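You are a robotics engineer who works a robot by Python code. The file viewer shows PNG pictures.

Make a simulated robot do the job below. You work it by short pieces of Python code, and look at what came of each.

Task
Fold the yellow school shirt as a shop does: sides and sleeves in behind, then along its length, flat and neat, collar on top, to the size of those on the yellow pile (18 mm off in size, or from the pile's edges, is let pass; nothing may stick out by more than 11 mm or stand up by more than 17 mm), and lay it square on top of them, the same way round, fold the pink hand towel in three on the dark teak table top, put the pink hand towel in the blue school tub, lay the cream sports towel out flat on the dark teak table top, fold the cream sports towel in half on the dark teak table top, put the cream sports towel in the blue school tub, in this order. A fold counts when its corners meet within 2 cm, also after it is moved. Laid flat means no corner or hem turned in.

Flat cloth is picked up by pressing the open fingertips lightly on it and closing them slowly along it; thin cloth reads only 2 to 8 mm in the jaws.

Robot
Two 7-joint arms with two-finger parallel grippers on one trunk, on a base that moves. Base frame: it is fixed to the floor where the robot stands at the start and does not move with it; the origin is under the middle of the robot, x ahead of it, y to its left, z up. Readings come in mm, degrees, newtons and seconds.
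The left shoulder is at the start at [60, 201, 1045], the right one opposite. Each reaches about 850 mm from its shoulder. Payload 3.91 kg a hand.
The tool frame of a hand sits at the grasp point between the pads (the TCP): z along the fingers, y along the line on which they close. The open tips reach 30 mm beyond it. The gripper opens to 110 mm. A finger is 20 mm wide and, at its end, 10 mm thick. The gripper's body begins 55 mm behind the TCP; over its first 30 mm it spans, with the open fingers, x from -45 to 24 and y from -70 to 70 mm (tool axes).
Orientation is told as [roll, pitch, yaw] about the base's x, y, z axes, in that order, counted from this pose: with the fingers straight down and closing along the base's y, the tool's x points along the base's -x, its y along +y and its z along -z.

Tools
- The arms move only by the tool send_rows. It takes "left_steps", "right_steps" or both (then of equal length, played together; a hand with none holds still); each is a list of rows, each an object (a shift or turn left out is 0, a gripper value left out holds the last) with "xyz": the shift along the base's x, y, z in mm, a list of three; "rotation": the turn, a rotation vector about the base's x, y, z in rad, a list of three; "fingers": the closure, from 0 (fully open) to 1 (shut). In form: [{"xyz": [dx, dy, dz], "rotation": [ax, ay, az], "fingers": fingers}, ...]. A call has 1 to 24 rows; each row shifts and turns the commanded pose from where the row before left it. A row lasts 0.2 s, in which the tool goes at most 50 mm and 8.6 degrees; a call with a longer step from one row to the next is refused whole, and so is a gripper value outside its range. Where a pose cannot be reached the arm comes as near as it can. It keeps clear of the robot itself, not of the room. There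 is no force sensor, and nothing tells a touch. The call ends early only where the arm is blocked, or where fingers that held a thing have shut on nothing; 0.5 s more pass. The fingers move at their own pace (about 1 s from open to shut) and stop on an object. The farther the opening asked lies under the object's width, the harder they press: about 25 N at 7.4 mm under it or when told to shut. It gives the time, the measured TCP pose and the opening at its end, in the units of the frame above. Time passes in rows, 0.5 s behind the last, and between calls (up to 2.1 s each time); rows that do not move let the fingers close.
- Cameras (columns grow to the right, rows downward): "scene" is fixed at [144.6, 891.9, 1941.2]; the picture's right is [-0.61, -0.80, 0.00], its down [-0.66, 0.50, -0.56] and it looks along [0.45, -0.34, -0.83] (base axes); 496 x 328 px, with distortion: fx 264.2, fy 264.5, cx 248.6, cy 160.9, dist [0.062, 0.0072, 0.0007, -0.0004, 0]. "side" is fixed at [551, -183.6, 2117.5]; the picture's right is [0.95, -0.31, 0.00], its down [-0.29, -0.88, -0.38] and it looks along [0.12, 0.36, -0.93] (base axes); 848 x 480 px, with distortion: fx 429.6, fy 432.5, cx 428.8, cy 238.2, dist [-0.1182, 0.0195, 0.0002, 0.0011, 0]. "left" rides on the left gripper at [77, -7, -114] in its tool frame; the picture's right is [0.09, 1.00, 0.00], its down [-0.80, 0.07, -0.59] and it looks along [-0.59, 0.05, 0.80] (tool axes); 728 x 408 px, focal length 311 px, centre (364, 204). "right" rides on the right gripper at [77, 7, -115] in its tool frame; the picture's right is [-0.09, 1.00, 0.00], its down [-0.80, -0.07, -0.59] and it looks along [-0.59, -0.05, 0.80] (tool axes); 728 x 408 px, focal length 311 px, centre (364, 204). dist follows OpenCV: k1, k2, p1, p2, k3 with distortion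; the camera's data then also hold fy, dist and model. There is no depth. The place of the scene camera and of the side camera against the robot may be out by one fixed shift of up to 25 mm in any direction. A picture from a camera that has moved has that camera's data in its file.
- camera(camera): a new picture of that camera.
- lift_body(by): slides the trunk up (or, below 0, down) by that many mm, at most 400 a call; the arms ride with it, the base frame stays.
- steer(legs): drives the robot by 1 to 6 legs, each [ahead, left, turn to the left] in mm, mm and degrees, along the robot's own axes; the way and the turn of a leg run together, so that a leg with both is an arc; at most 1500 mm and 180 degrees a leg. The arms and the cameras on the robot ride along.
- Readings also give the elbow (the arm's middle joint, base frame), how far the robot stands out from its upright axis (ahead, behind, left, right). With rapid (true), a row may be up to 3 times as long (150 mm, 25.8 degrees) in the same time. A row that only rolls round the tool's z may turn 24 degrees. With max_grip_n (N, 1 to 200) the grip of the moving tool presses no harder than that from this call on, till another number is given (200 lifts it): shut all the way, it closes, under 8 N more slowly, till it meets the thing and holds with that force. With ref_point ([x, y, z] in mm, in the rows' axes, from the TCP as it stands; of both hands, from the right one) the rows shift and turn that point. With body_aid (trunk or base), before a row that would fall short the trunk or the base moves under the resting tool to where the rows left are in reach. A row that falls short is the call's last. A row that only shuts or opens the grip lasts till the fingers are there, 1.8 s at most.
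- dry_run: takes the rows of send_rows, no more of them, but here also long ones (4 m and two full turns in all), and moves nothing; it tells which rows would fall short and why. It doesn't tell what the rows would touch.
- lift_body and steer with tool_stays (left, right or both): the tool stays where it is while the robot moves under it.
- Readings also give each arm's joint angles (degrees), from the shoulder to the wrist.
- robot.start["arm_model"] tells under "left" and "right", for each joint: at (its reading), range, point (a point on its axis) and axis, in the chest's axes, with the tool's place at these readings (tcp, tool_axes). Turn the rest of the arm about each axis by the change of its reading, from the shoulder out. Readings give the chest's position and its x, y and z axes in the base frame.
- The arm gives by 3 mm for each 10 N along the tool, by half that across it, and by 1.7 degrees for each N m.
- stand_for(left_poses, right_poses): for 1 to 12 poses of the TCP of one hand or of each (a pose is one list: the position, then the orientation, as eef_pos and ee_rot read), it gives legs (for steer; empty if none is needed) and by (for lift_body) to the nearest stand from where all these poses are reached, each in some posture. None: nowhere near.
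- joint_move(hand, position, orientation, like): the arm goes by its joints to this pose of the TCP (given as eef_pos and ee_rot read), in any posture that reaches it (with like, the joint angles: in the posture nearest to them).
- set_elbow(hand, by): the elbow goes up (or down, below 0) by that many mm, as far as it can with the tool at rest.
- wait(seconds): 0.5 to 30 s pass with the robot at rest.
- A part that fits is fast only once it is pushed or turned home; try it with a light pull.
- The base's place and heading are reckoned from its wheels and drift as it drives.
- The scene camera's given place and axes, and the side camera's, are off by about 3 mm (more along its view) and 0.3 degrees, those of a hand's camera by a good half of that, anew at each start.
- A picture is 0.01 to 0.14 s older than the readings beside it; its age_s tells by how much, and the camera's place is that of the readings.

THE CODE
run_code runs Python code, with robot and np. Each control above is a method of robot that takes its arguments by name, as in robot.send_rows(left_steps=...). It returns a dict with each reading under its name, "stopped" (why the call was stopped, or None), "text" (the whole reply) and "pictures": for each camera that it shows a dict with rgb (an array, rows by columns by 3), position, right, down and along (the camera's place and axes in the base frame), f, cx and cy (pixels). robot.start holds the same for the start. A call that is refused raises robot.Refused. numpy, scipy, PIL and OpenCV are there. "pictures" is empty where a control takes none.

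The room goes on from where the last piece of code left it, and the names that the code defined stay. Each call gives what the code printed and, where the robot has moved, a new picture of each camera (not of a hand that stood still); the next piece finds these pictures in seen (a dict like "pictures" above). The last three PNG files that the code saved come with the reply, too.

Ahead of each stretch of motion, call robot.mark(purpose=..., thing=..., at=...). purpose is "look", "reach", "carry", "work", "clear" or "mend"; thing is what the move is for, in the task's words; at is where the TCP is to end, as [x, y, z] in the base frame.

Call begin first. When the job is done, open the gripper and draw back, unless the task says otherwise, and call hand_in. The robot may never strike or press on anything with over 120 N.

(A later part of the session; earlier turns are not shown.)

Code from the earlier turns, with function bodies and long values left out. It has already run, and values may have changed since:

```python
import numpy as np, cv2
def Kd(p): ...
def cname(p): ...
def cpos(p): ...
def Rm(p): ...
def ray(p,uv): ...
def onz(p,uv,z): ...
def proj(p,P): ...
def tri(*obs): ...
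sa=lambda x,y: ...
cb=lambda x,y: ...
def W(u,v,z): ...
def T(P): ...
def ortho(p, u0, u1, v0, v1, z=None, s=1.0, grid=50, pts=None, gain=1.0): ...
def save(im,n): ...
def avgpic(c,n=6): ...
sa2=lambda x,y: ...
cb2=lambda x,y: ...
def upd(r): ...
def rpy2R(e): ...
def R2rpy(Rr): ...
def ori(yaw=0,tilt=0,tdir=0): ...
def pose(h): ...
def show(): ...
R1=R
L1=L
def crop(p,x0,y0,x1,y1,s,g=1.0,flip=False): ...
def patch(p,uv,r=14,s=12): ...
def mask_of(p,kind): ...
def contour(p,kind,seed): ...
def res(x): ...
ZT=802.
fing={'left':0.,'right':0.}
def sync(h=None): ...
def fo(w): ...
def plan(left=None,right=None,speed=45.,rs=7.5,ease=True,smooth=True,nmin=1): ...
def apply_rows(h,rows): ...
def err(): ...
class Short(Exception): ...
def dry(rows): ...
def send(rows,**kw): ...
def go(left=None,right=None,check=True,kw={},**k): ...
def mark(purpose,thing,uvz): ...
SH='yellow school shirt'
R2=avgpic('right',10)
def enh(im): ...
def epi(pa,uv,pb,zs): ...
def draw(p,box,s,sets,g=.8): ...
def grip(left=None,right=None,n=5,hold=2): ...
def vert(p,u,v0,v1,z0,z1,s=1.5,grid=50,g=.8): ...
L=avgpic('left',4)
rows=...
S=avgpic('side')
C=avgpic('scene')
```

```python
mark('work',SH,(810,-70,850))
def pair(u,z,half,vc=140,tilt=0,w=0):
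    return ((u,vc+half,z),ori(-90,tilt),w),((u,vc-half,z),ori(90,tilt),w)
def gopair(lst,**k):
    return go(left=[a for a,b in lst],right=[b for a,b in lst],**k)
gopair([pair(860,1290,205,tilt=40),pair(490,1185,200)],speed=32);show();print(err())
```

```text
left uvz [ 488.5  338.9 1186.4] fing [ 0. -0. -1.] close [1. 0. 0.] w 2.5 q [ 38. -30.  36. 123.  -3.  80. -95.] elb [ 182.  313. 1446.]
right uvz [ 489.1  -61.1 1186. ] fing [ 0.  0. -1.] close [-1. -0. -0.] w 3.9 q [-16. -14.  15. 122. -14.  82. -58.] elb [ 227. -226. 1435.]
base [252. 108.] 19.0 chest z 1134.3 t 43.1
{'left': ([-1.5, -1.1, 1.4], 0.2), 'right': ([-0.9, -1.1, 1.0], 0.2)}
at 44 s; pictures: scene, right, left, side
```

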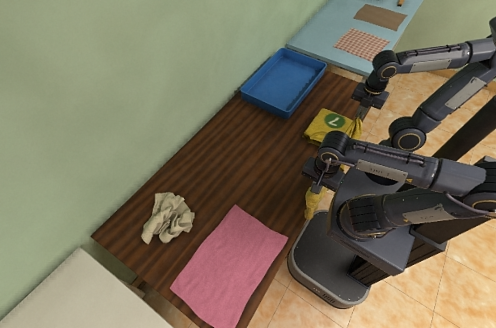

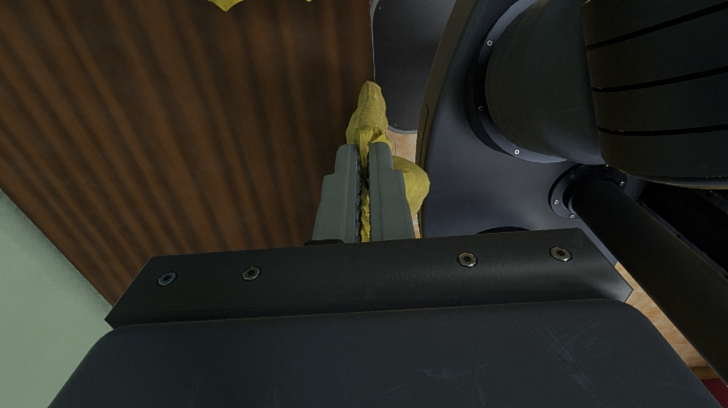

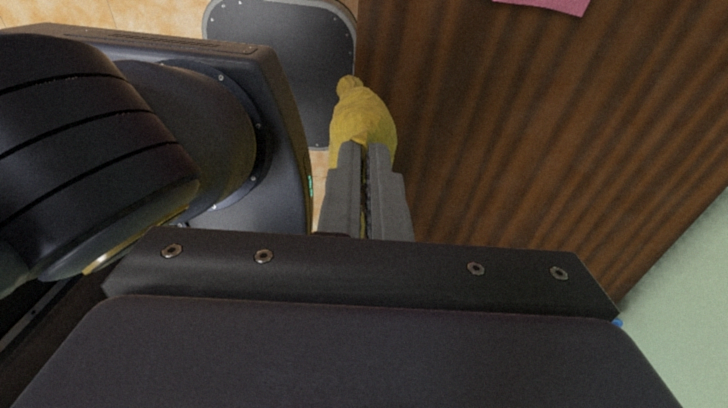

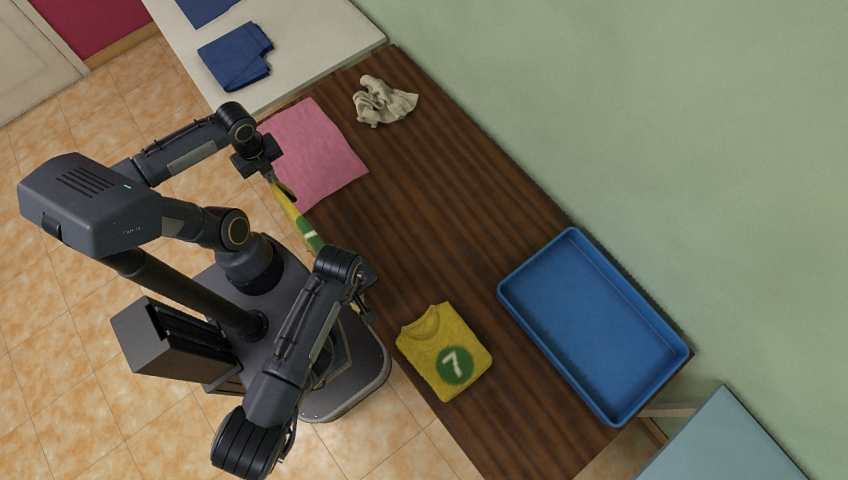

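```python
gopair([pair(505,1135,200),pair(620,1020,200),pair(740,900,200),pair(815,848,200)],speed=28);show();print(err())
S=avgpic('side');C=avgpic('scene')
def both(u0=450,u1=1100,v0=-200,v1=480,s=1.15,z=None,**k):
    z=ZT+4 if z is None else z
    return np.hstack([ortho(S,u0,u1,v0,v1,z=z,s=s,**k),ortho(C,u0,u1,v0,v1,z=z,s=s,**k)])
save(both(),'a.png')
```

```text
left uvz [814.  338.8 848.5] fing [ 0. -0. -1.] close [1. 0. 0.] w 2.5 q [ 26.  65.  32.  78. -62.  57. -57.] elb [ 591.  479. 1226.]
right uvz [814.1 -61.3 849. ] fing [ 0.  0. -1.] close [-1. -0. -0.] w 3.9 q [  1.  63.   3.  77. -33.  45. -66.] elb [ 609. -154. 1275.]
base [252. 108.] 19.0 chest z 1134.5 t 50.4
{'left': ([-1.0, -1.2, 0.5], 0.1), 'right': ([-0.9, -1.3, 1.0], 0.3)}
at 51 s; pictures: scene, right, left, side, a.png
```

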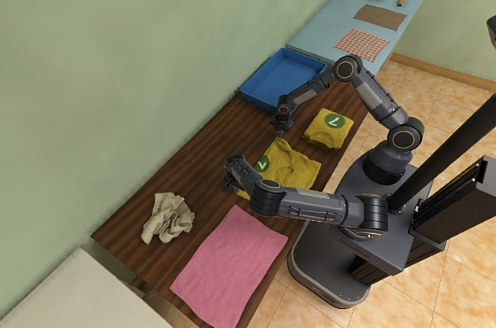

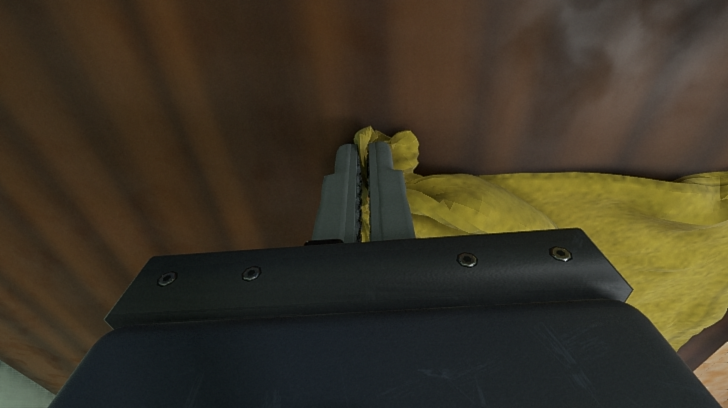

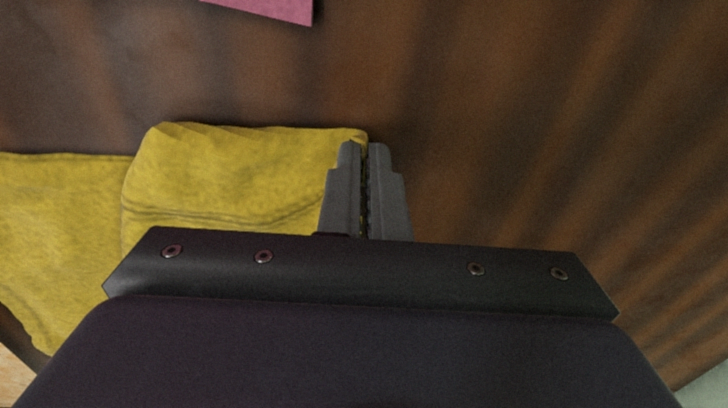

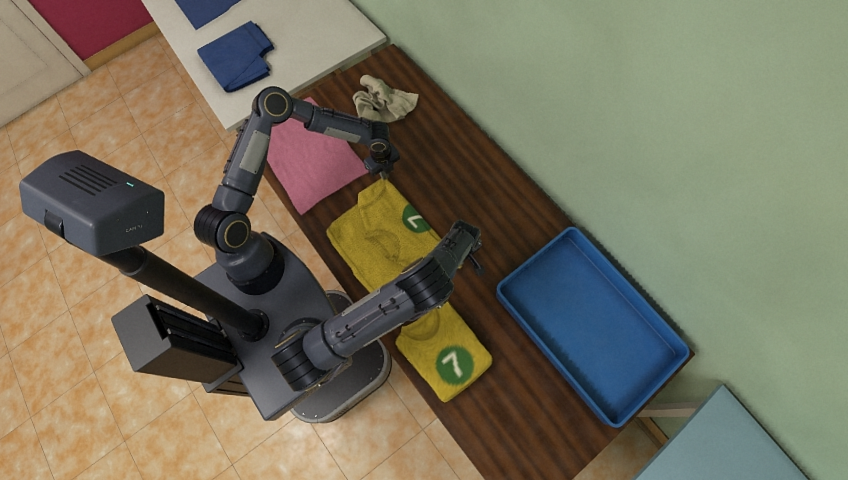

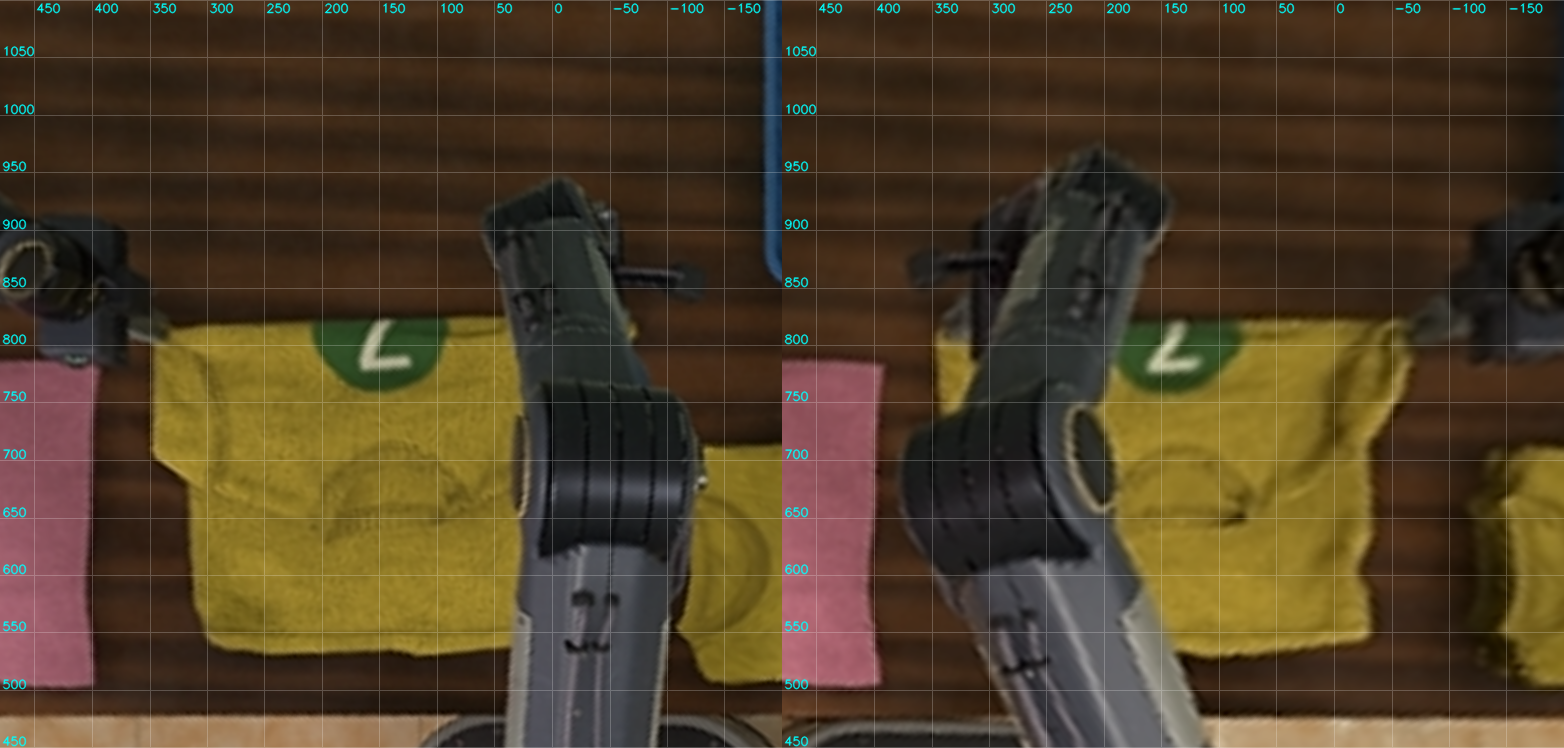

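```python
mark('clear',SH,(814,-61,880))
grip(36,36,n=1,hold=0)
mark('reach',SH,(680,-10,960))
go(left=[((812,342,890),None,50),((690,305,960),None,90)],right=[((812,-63,890),None,50),((690,-10,960),None,90)],speed=40);show()
S=avgpic('side',4);C=avgpic('scene',4);R=avgpic('right',4);L=avgpic('left',4)
save(np.hstack([enh(ortho(L,520,880,100,420,z=812,s=2.3)),enh(ortho(R,520,880,-110,210,z=812,s=2.3))]),'a.png')
```

```text
left uvz [688.5 304.  960.8] fing [ 0.   -0.01 -1.  ] close [1. 0. 0.] w 90.2 q [ 28.  40.  39. 110. -57.  56. -44.] elb [ 508.  493. 1341.]
right uvz [689.2 -12.1 961.2] fing [ 0.   -0.01 -1.  ] close [-1. -0.  0.] w 89.7 q [-11.  40.   4. 107. -33.  44. -51.] elb [ 520. -147. 1393.]
base [252. 108.] 19.0 chest z 1134.5 t 53.8
at 54 s; pictures: scene, right, left, side, a.png
```

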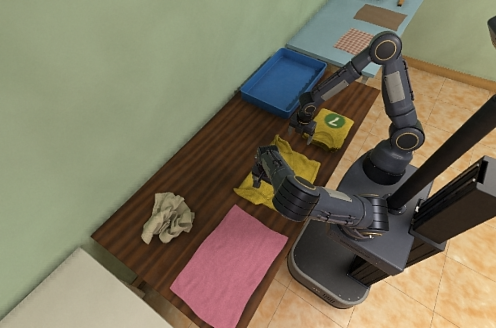

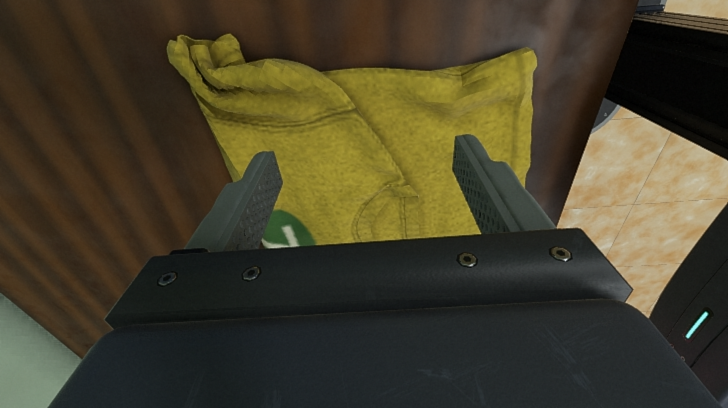

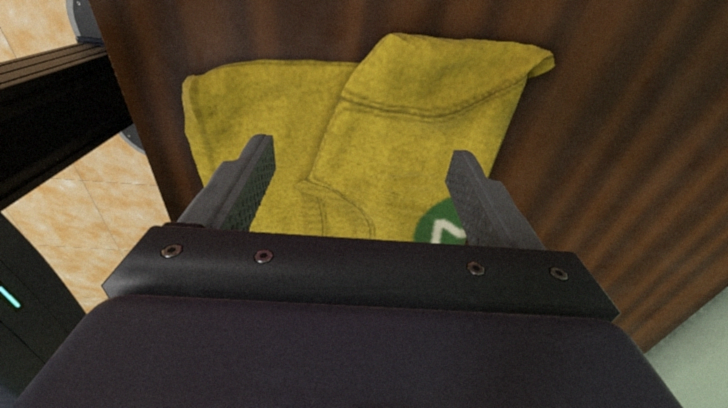

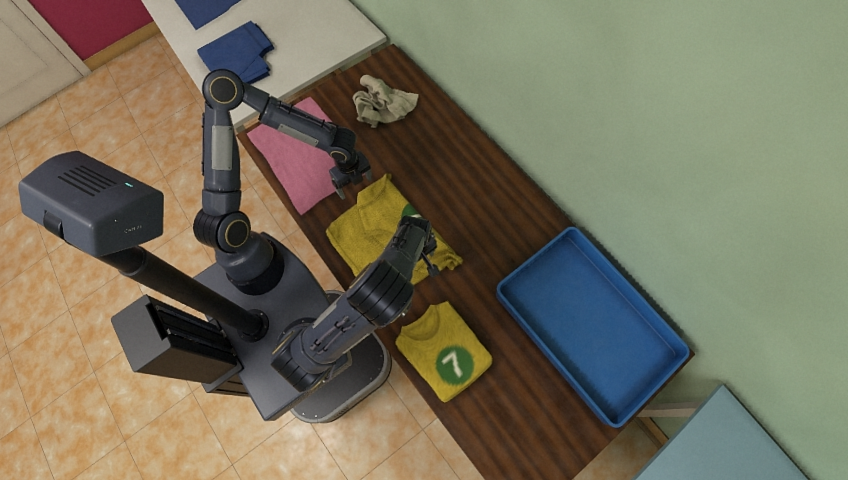

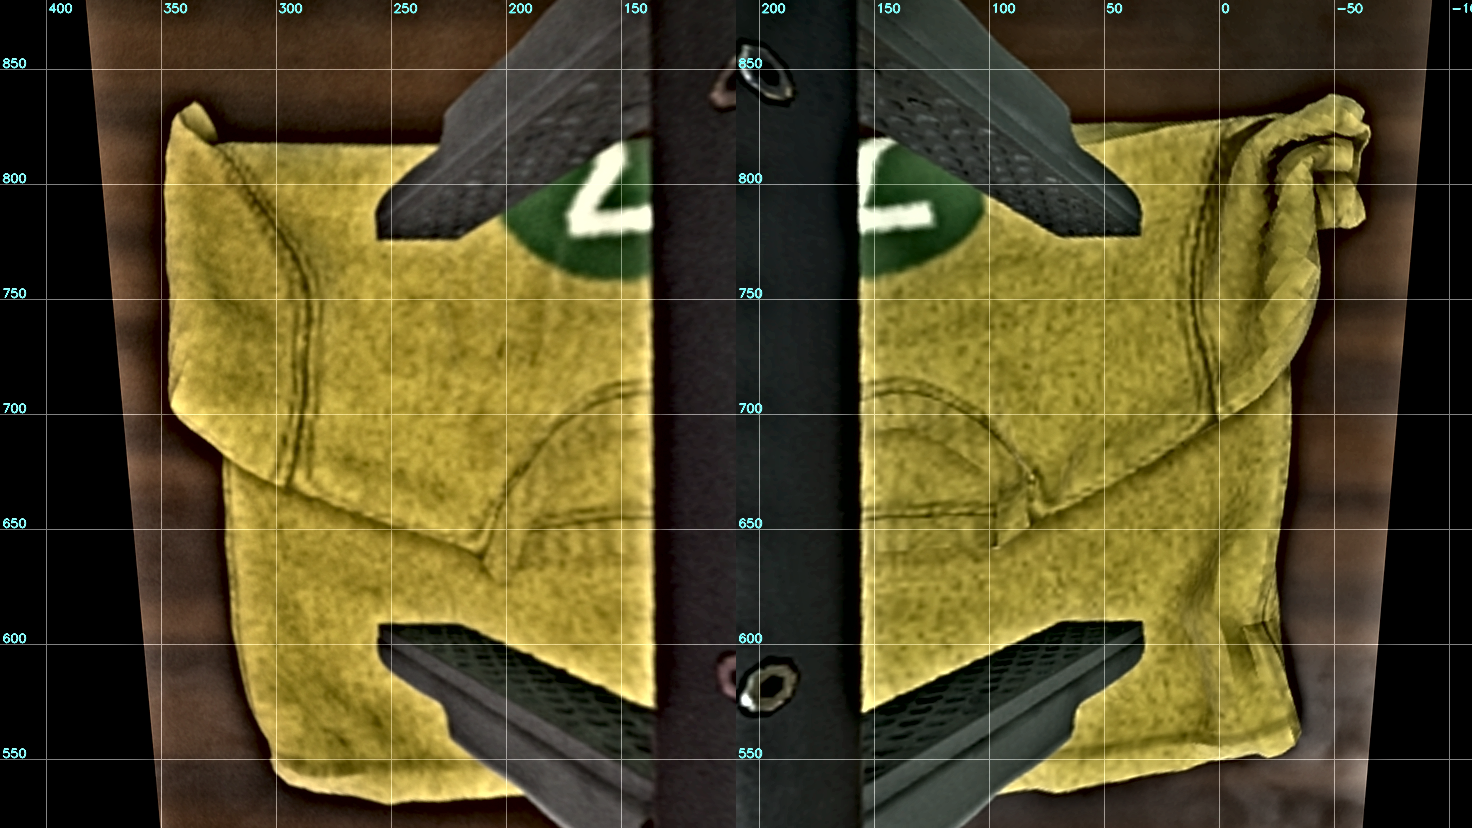

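```python
R3,L3,S3,C3=R,L,S,C
def zscan(pa,pb,u,v,r,zs,s=1.,sig=6):
    out=[]
    for z in zs:
        ims=[]
        for p in(pa,pb):
            g=np.log(ortho(p,u-r,u+r,v-r,v+r,z=z,s=s,grid=0).astype(np.float32).mean(2)+8)
            g=cv2.GaussianBlur(g,(0,0),1.5*s)-cv2.GaussianBlur(g,(0,0),sig*s); ims.append((g-g.mean())/g.std())
        out.append((ims[0]*ims[1]).mean())
    i=int(np.argmax(out));return zs[i],round(float(out[i]),2)
zs=np.arange(790,845,1.)
for n,(pa,pb,u,v,r) in dict(neckL=(L3,S3,645,205,25),shL=(L3,S3,680,295,25),slL=(L3,S3,710,335,20),hemL=(L3,S3,548,295,25),neckR=(R3,C3,660,80,25),shR=(R3,C3,700,0,25),slR=(R3,S3,810,-45,25),hemR=(R3,C3,565,-20,25),prL=(L3,S3,790,170,25),prLR=(L3,R3,785,147,9),tabR=(R3,R2,600,-75,25),tabR2=(R3,R1,900,-60,40),tabL=(L3,L1,600,360,25),tabL2=(L3,R1,880,350,35)).items():
    print(n,zscan(pa,pb,u,v,r,zs))
save(enh(crop(R3,150,20,450,220,5,.8)),'a.png');save(enh(crop(L3,280,15,580,215,5,.8)),'b.png')
```

```text
neckL (np.float64(811.0), 0.7)
shL (np.float64(805.0), 0.48)
slL (np.float64(812.0), 0.97)
hemL (np.float64(811.0), 0.87)
neckR (np.float64(818.0), 0.33)
shR (np.float64(819.0), 0.18)
slR (np.float64(830.0), 0.66)
hemR (np.float64(808.0), 0.61)
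prL (np.float64(813.0), 0.49)
prLR (np.float64(810.0), 0.97)
tabR (np.float64(814.0), -0.2)
tabR2 (np.float64(836.0), 0.13)
tabL (np.float64(805.0), 0.03)
tabL2 (np.float64(843.0), 0.03)
at 54 s; pictures: a.png, b.png
```

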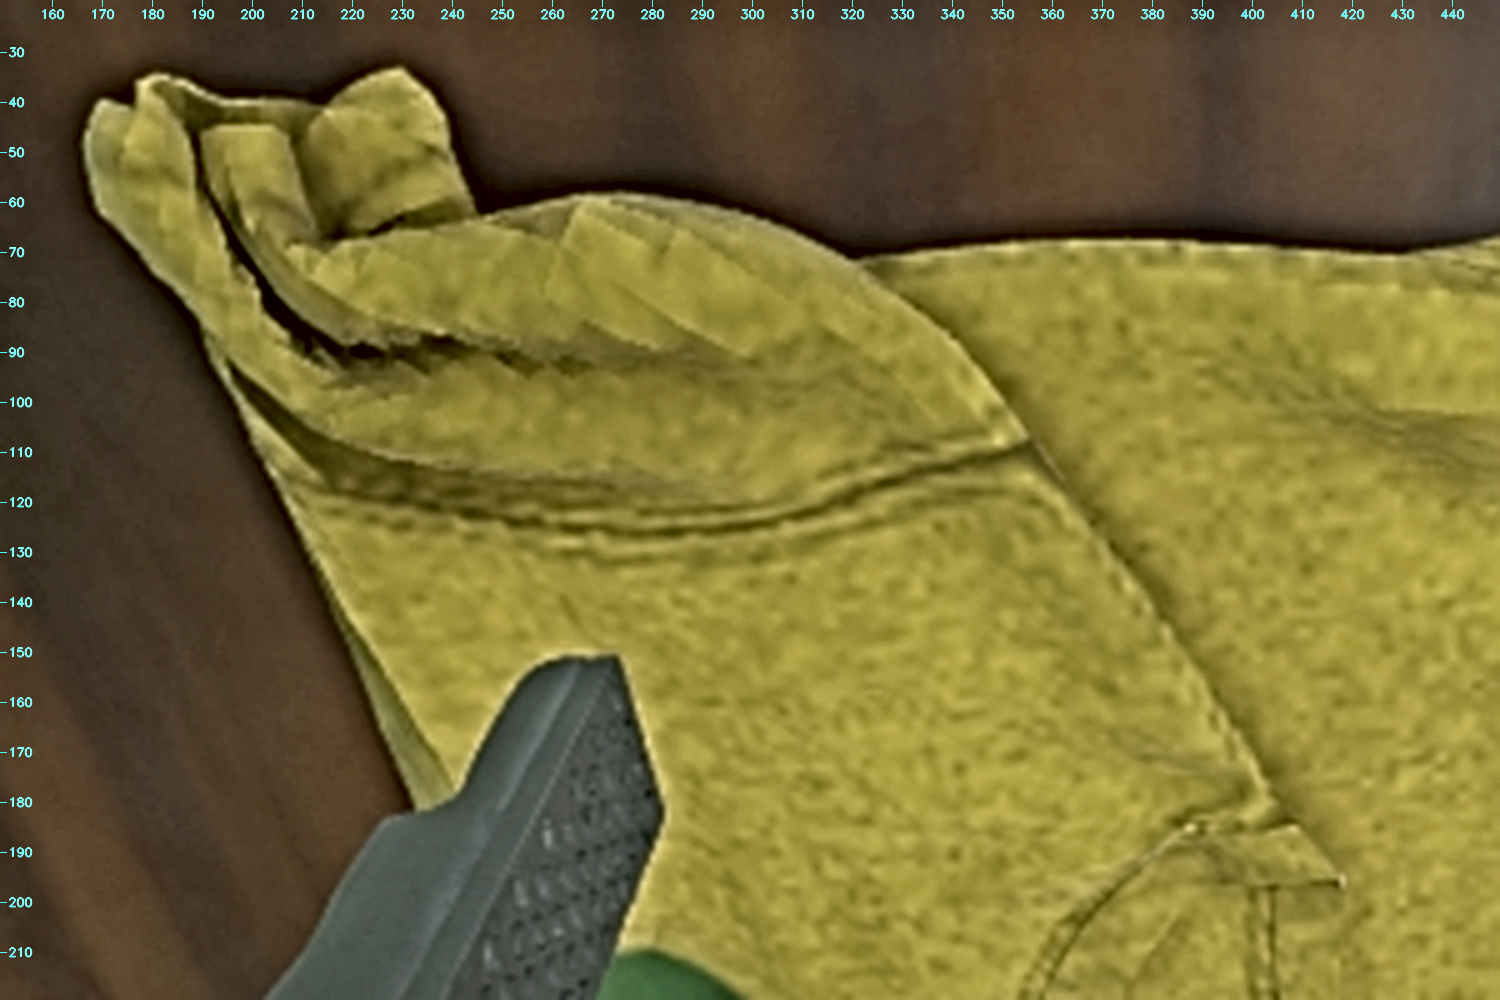

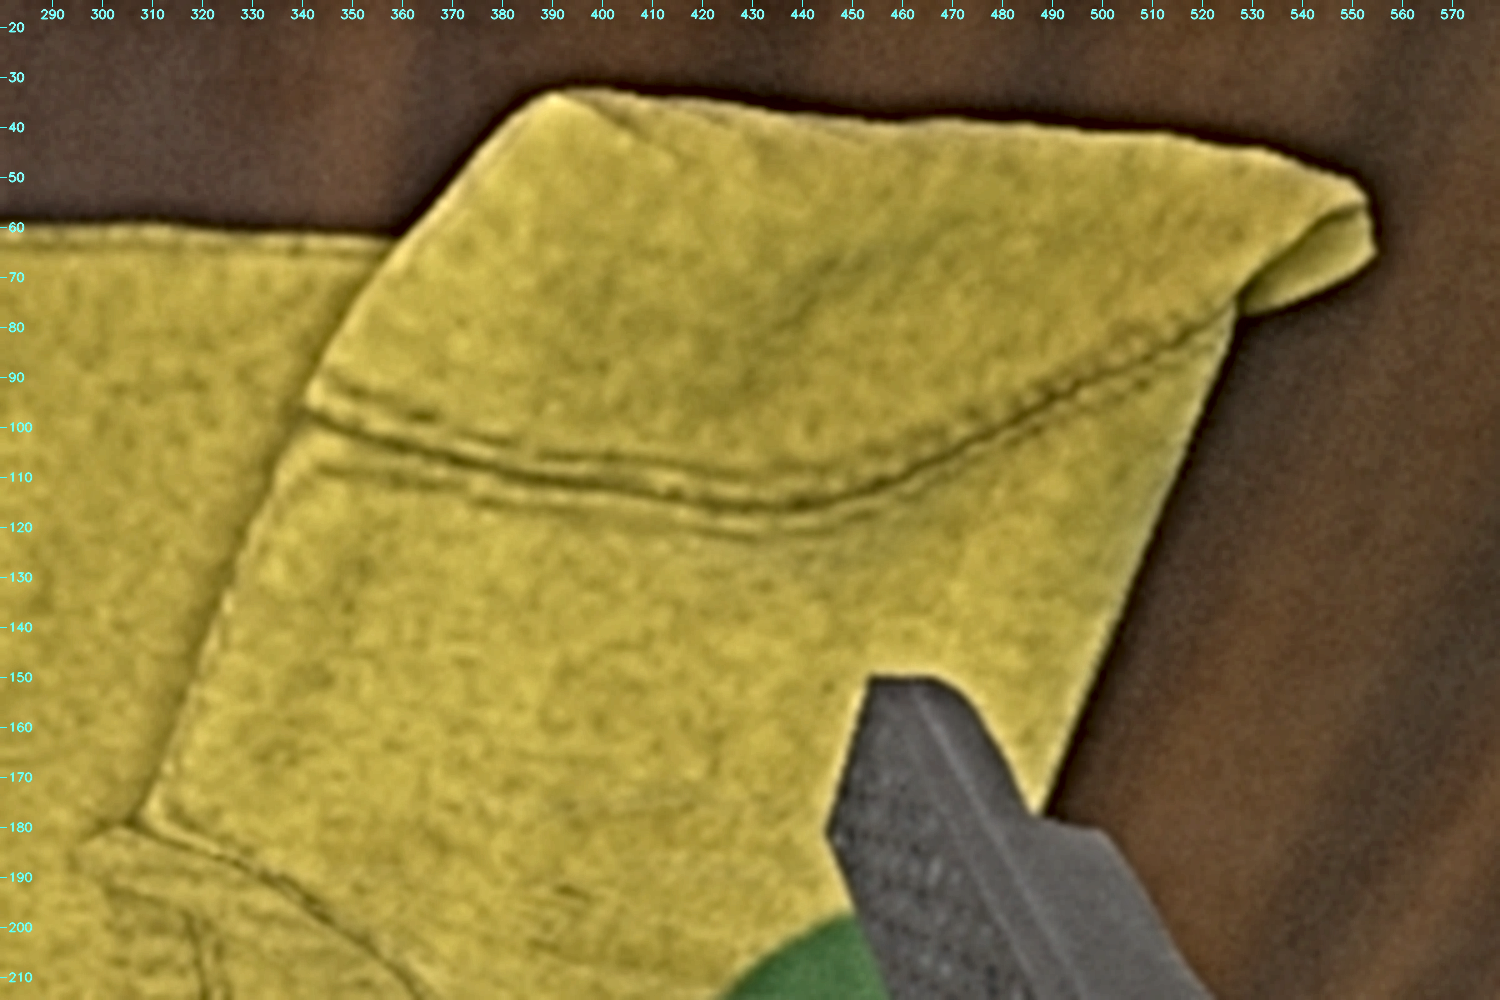

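```python
def dirv(yaw): # closing direction in (u,v)
    return np.array([-np.sin(np.radians(yaw)),np.cos(np.radians(yaw))])
eL=np.array([663.,280.]);yL=-108;nL=dirv(yL)
eR=np.array([690.,14.]);yR=120;nR=-dirv(yR)
print(nL,nR)
gL=eL+nL*8;gR=eR+nR*8
mark('reach',SH,(*gR,837))
go(left=[((gL[0]+1,gL[1]+1,880),ori(yL),38),((gL[0]+1,gL[1]+1,837),None,38)],right=[((gR[0]+1,gR[1]+1,880),ori(yR),38),((gR[0]+1,gR[1]+1,837),None,38)],speed=30)
show();print(err())
```

```text
[ 0.95105652 -0.30901699] [0.8660254 0.5      ]
left uvz [670.  277.4 837.4] fing [-0. -0. -1.] close [ 0.95 -0.31 -0.  ] w 38.4 q [ 24.  58.  29. 111. -78.  45. -43.] elb [ 575.  477. 1264.]
right uvz [696.8  17.  838.1] fing [-0. -0. -1.] close [-0.87 -0.5   0.  ] w 38.5 q [ -9.  60.   3. 102. -47.  32. -67.] elb [ 596. -115. 1310.]
base [252. 108.] 19.0 chest z 1134.2 t 55.6
{'left': ([-1.6, -1.1, 0.4], 0.4), 'right': ([-1.1, -2.0, 1.1], 0.1)}
at 56 s; pictures: scene, right, left, side
```

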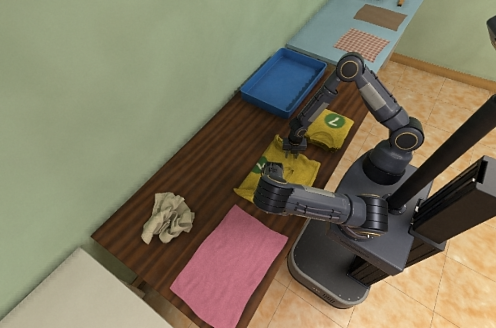

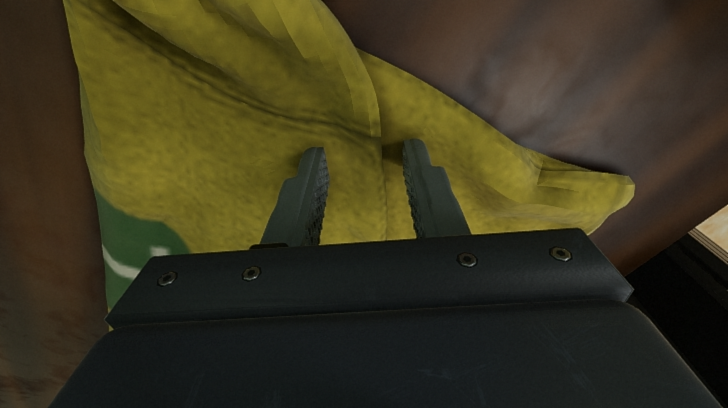

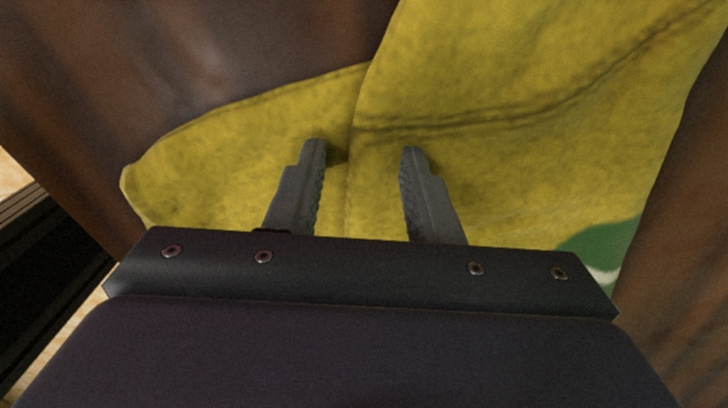

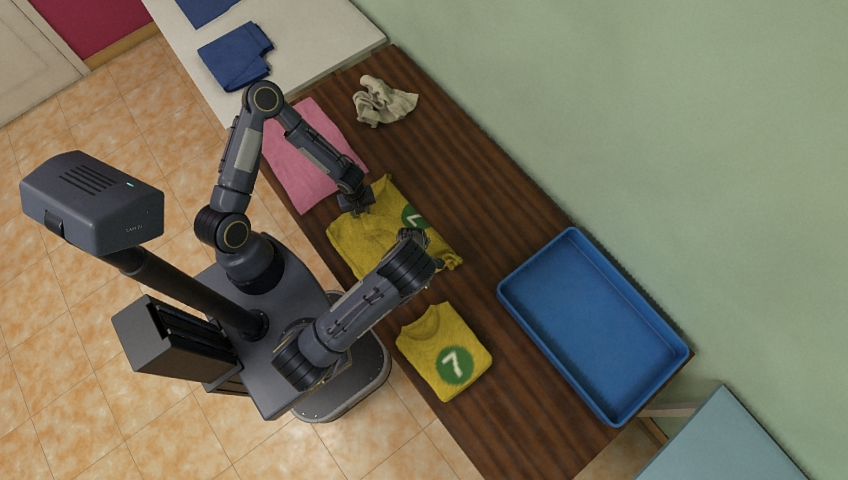

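```python
R=avgpic('right',4);L=avgpic('left',4)
zs=np.arange(795,825,.5)
for n,(pa,pb,u,v,r) in dict(Lflap=(L3,L,690,300,14),Lflap2=(L3,L,730,290,20),Lbody=(L3,L,635,305,14),Lbody2=(L3,L,600,300,18),Rflap=(R3,R,725,8,14),Rflap2=(R3,R,760,20,20),Rbody=(R3,R,650,-12,14),Rbody2=(R3,R,610,-10,18)).items():
    print(n,zscan(pa,pb,u,v,r,zs,s=2,sig=4))
save(np.hstack([enh(crop(L,280,90,460,230,4.3,.8)),enh(crop(R,280,90,460,230,4.3,.8))]),'a.png')
```

```text
Lflap (np.float64(801.0), 0.91)
Lflap2 (np.float64(812.5), 0.92)
Lbody (np.float64(795.0), 0.95)
Lbody2 (np.float64(806.0), 0.97)
Rflap (np.float64(801.5), 0.75)
Rflap2 (np.float64(805.5), 0.86)
Rbody (np.float64(813.5), 0.8)
Rbody2 (np.float64(812.0), 0.76)
at 56 s; pictures: a.png
```

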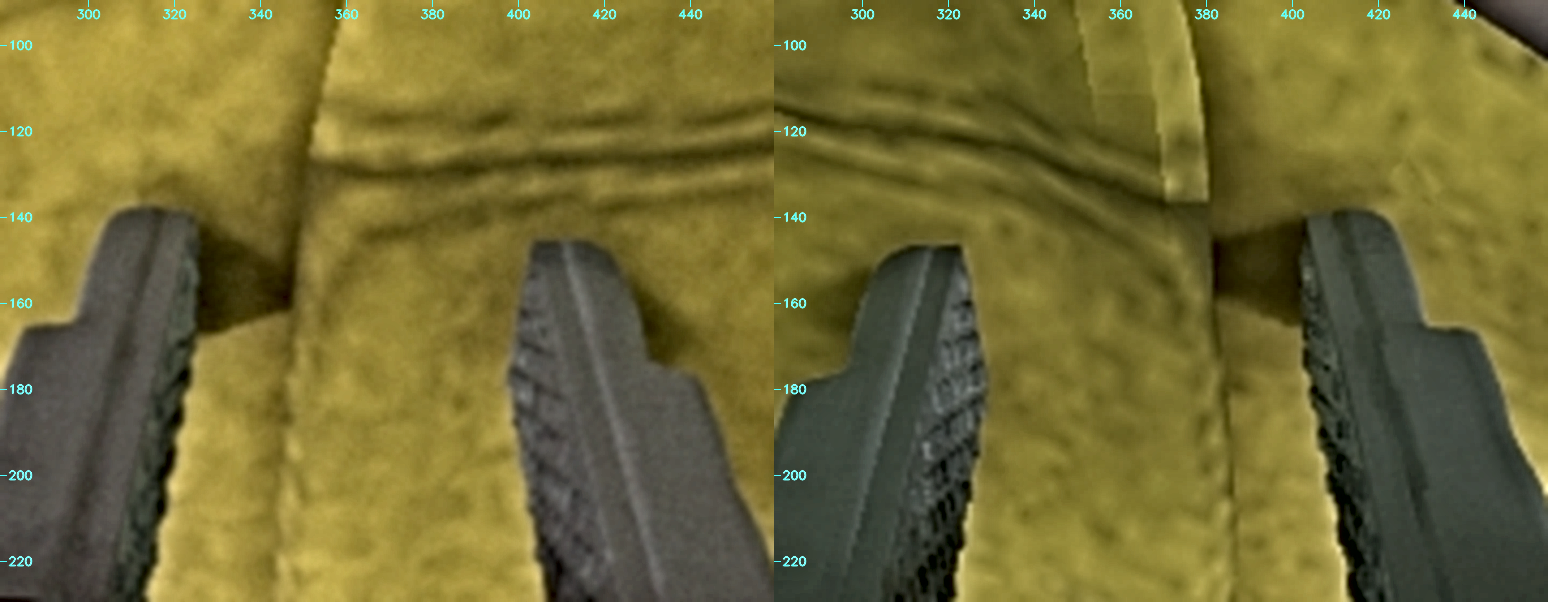

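```python
def pinch(left=None,right=None,n=6,w=0,hold=3):
    """left/right: (du,dv,dz) shift of the hand while it closes"""
    rows={}
    for h,d in(('left',left),('right',right)):
        if d is None: continue
        fs=np.linspace(fing[h],fo(w),n+1)[1:]; dw=W(*d)/n
        if np.linalg.norm(dw)<.1: dw=W(0,0,-.1)
        rr=[{'xyz':[float(a) for a in (dw if i>0 else dw*.3)],'fingers':float(round(f,4))} for i,f in enumerate(fs)]
        rr+=[{'xyz':[float(a) for a in dw*.7],'fingers':fo(w)}]+[{'fingers':fo(w)}]*(hold-1)
        rows[h]=rr
    return send(rows)
pinch(left=(*(nL*8),0),right=(*(nR*8),0));show();print(err())
```

```text
left uvz [677.3 275.3 838.1] fing [-0. -0. -1.] close [ 0.95 -0.31 -0.  ] w 2.5 q [ 24.  58.  29. 110. -78.  45. -44.] elb [ 578.  475. 1263.]
right uvz [703.9  20.9 838.4] fing [-0. -0. -1.] close [-0.87 -0.5   0.  ] w 3.1 q [ -8.  60.   4. 100. -47.  33. -68.] elb [ 599. -113. 1306.]
base [252. 108.] 19.0 chest z 1134.1 t 58.1
{'left': ([-1.9, -0.8, 1.1], 0.2), 'right': ([-1.0, -2.0, 1.4], 0.2)}
at 58 s; pictures: scene, right, left, side
```

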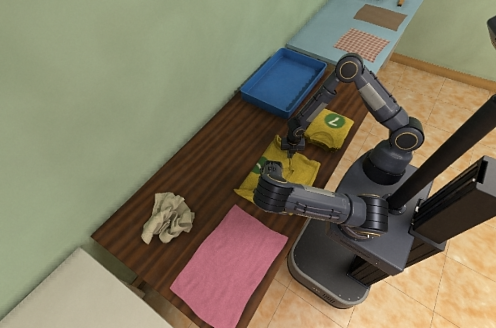

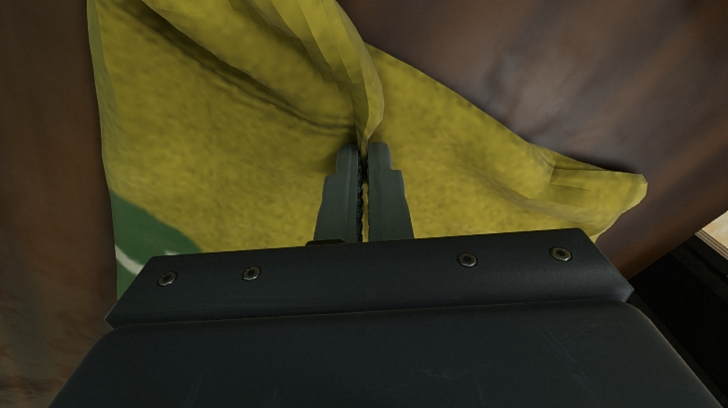

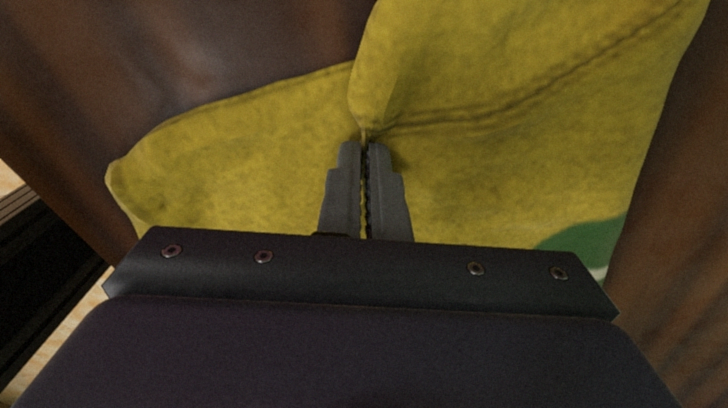

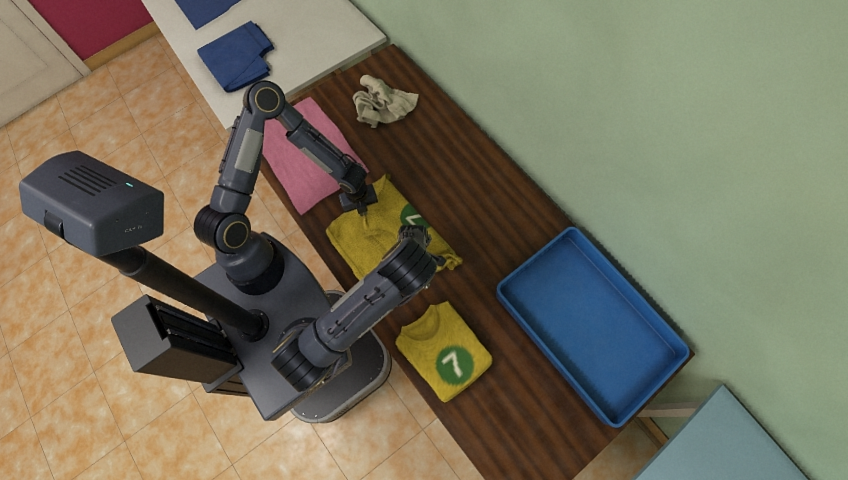

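```python
mark('work',SH,(790,12,1000))
go(left=[((690,277,890),ori(-102),0),((780,275,1010),ori(-90),0)],right=[((710,20,890),ori(108),0),((780,13,1010),ori(90),0)],speed=30);show();print(err())
S=avgpic('side',4);C=avgpic('scene',4)
save(both(),'a.png')
```

```text
left uvz [ 778.8  274.1 1011.2] fing [-0. -0. -1.] close [ 1. -0.  0.] w 2.5 q [ 19.  47.  42.  87. -53.  70. -50.] elb [ 549.  462. 1321.]
right uvz [ 779.    11.1 1011.1] fing [ 0. -0. -1.] close [-1. -0. -0.] w 2.5 q [-11.  46.   8.  83. -29.  60. -58.] elb [ 546. -134. 1371.]
base [252. 108.] 19.0 chest z 1134.1 t 60.2
{'left': ([-1.2, -0.9, 1.2], 0.2), 'right': ([-1.0, -1.9, 1.1], 0.2)}
at 63 s; pictures: scene, right, left, side, a.png
```

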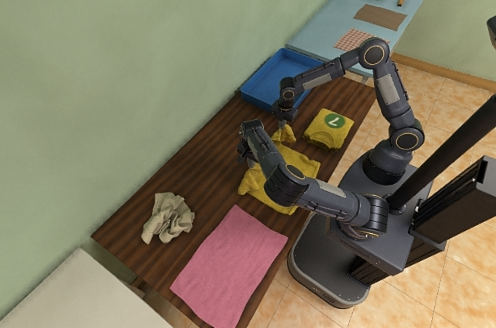

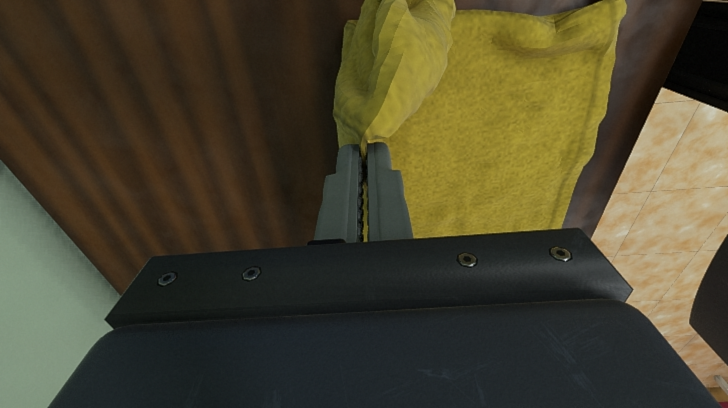

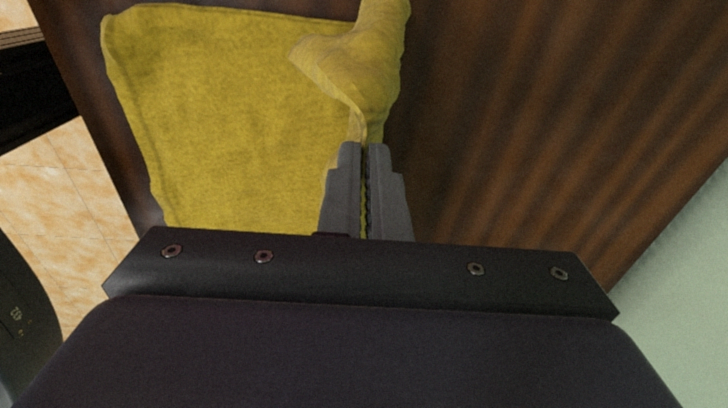

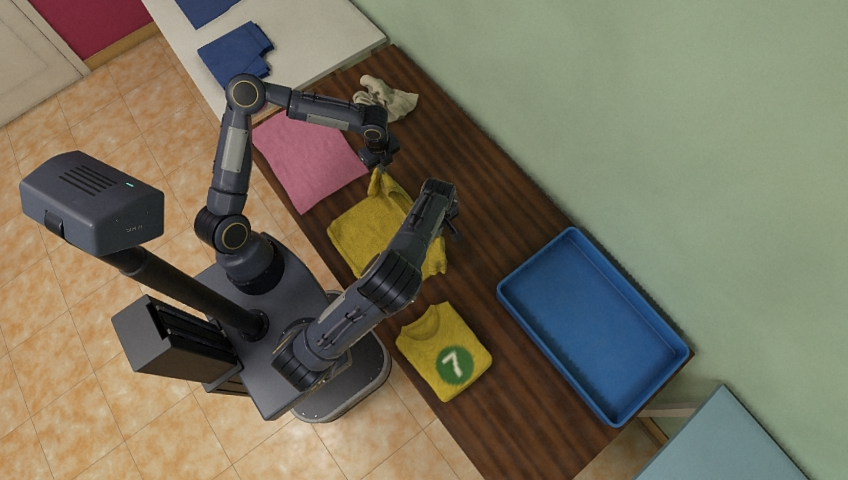

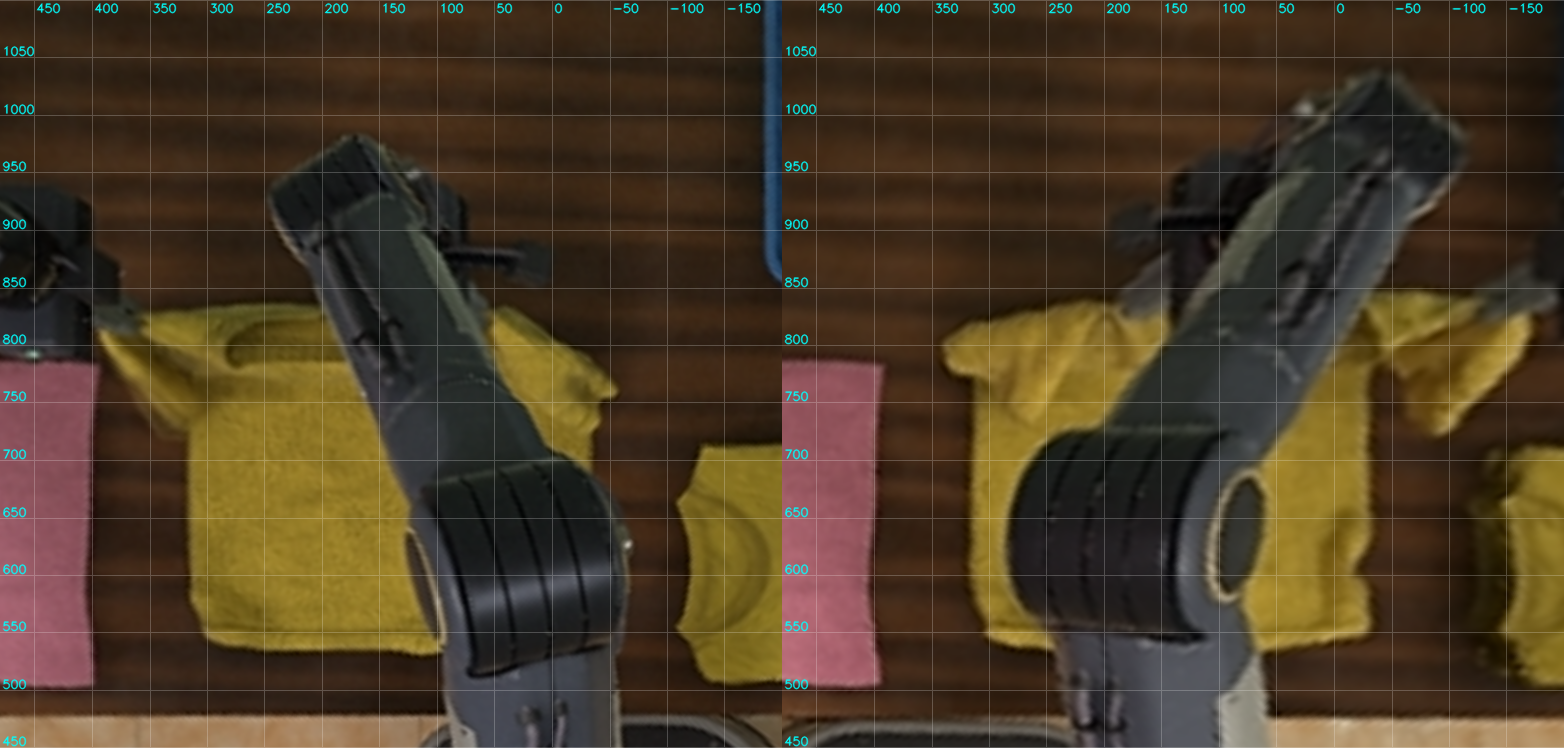

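```python
mark('work',SH,(500,9,1300))
gopair([pair(690,1130,133,142),pair(520,1290,134,142),pair(495,1305,134,142)],speed=35);show();print(err())
S=avgpic('side',4);C=avgpic('scene',4)
```

```text
left uvz [ 493.1  274.8 1306.1] fing [ 0. -0. -1.] close [ 1. -0.  0.] w 2.5 q [ 28. -23.  47. 100.  -3. 101. -74.] elb [ 198.  359. 1449.]
right uvz [ 493.8    5.8 1306.1] fing [-0.  0. -1.] close [-1. -0.  0.] w 2.5 q [-27.  -4.  22.  97. -12. 102. -43.] elb [ 287. -218. 1448.]
base [252. 108.] 19.0 chest z 1134.3 t 66.2
{'left': ([-1.9, -1.2, 1.1], 0.2), 'right': ([-1.2, -2.2, 1.1], 0.2)}
at 70 s; pictures: scene, right, left, side
```

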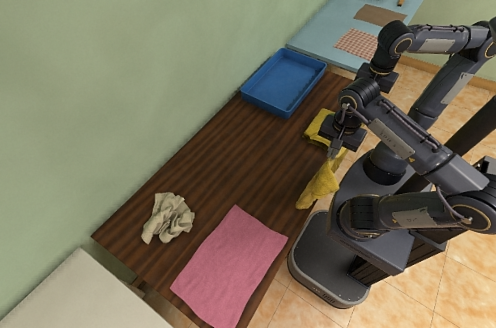

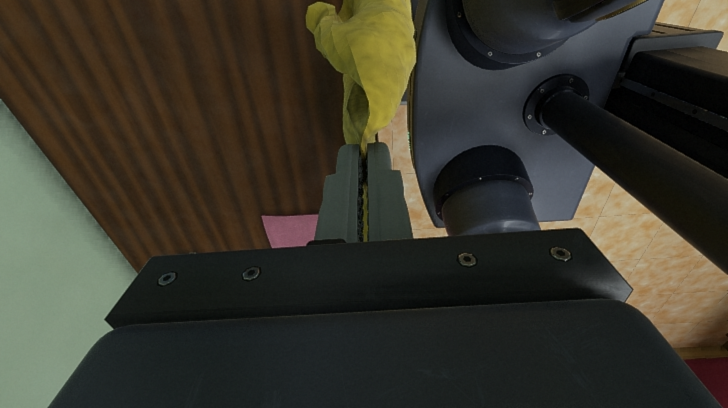

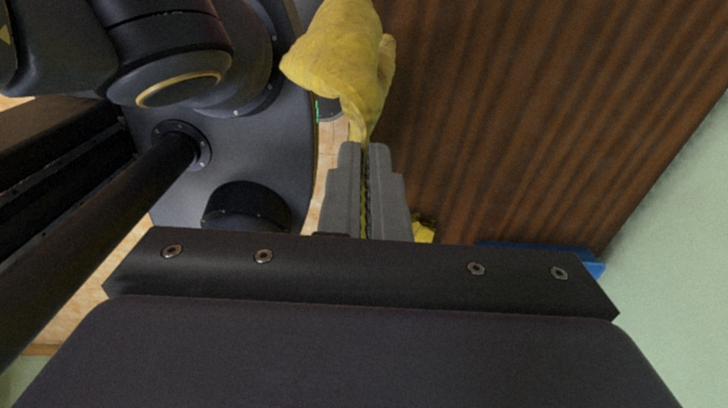

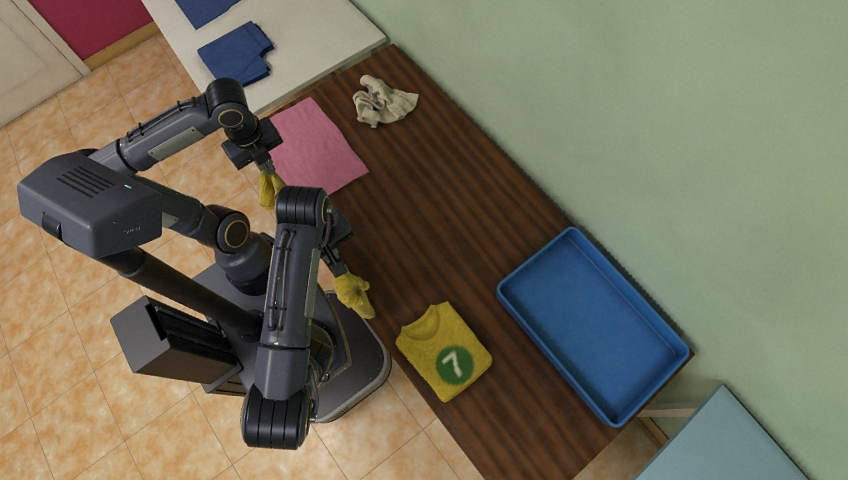

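```python
print([T(onz(C,(297.5,207.5),z)).round() for z in (805,830,860)])
mark('work',SH,(950,8,843))
gopair([pair(508,1268,134,142),pair(610,1160,134,142),pair(790,985,134,142,5),pair(900,885,134,142,11),pair(950,843,134,142,13)],speed=30);show();print(err())
S=avgpic('side',4);C=avgpic('scene',4)
save(both(),'a.png')
```

```text
[array([534., 251., 805.]), array([531., 263., 830.]), array([529., 278., 860.])]
left uvz [948.1 275.2 843.9] fing [ 0.22 -0.   -0.97] close [0.97 0.   0.22] w 2.5 q [ 13.  80.  34.  48. -66.  56. -62.] elb [ 638.  397. 1166.]
right uvz [948.8   5.9 843.9] fing [ 0.23 -0.   -0.97] close [-0.97 -0.   -0.23] w 2.5 q [ -5.  81.   5.  43. -35.  49. -66.] elb [ 641.  -89. 1194.]
base [252. 108.] 19.0 chest z 1134.1 t 76.0
{'left': ([-1.9, -0.8, 0.9], 0.1), 'right': ([-1.2, -2.1, 0.9], 0.3)}
at 78 s; pictures: scene, right, left, side, a.png
```

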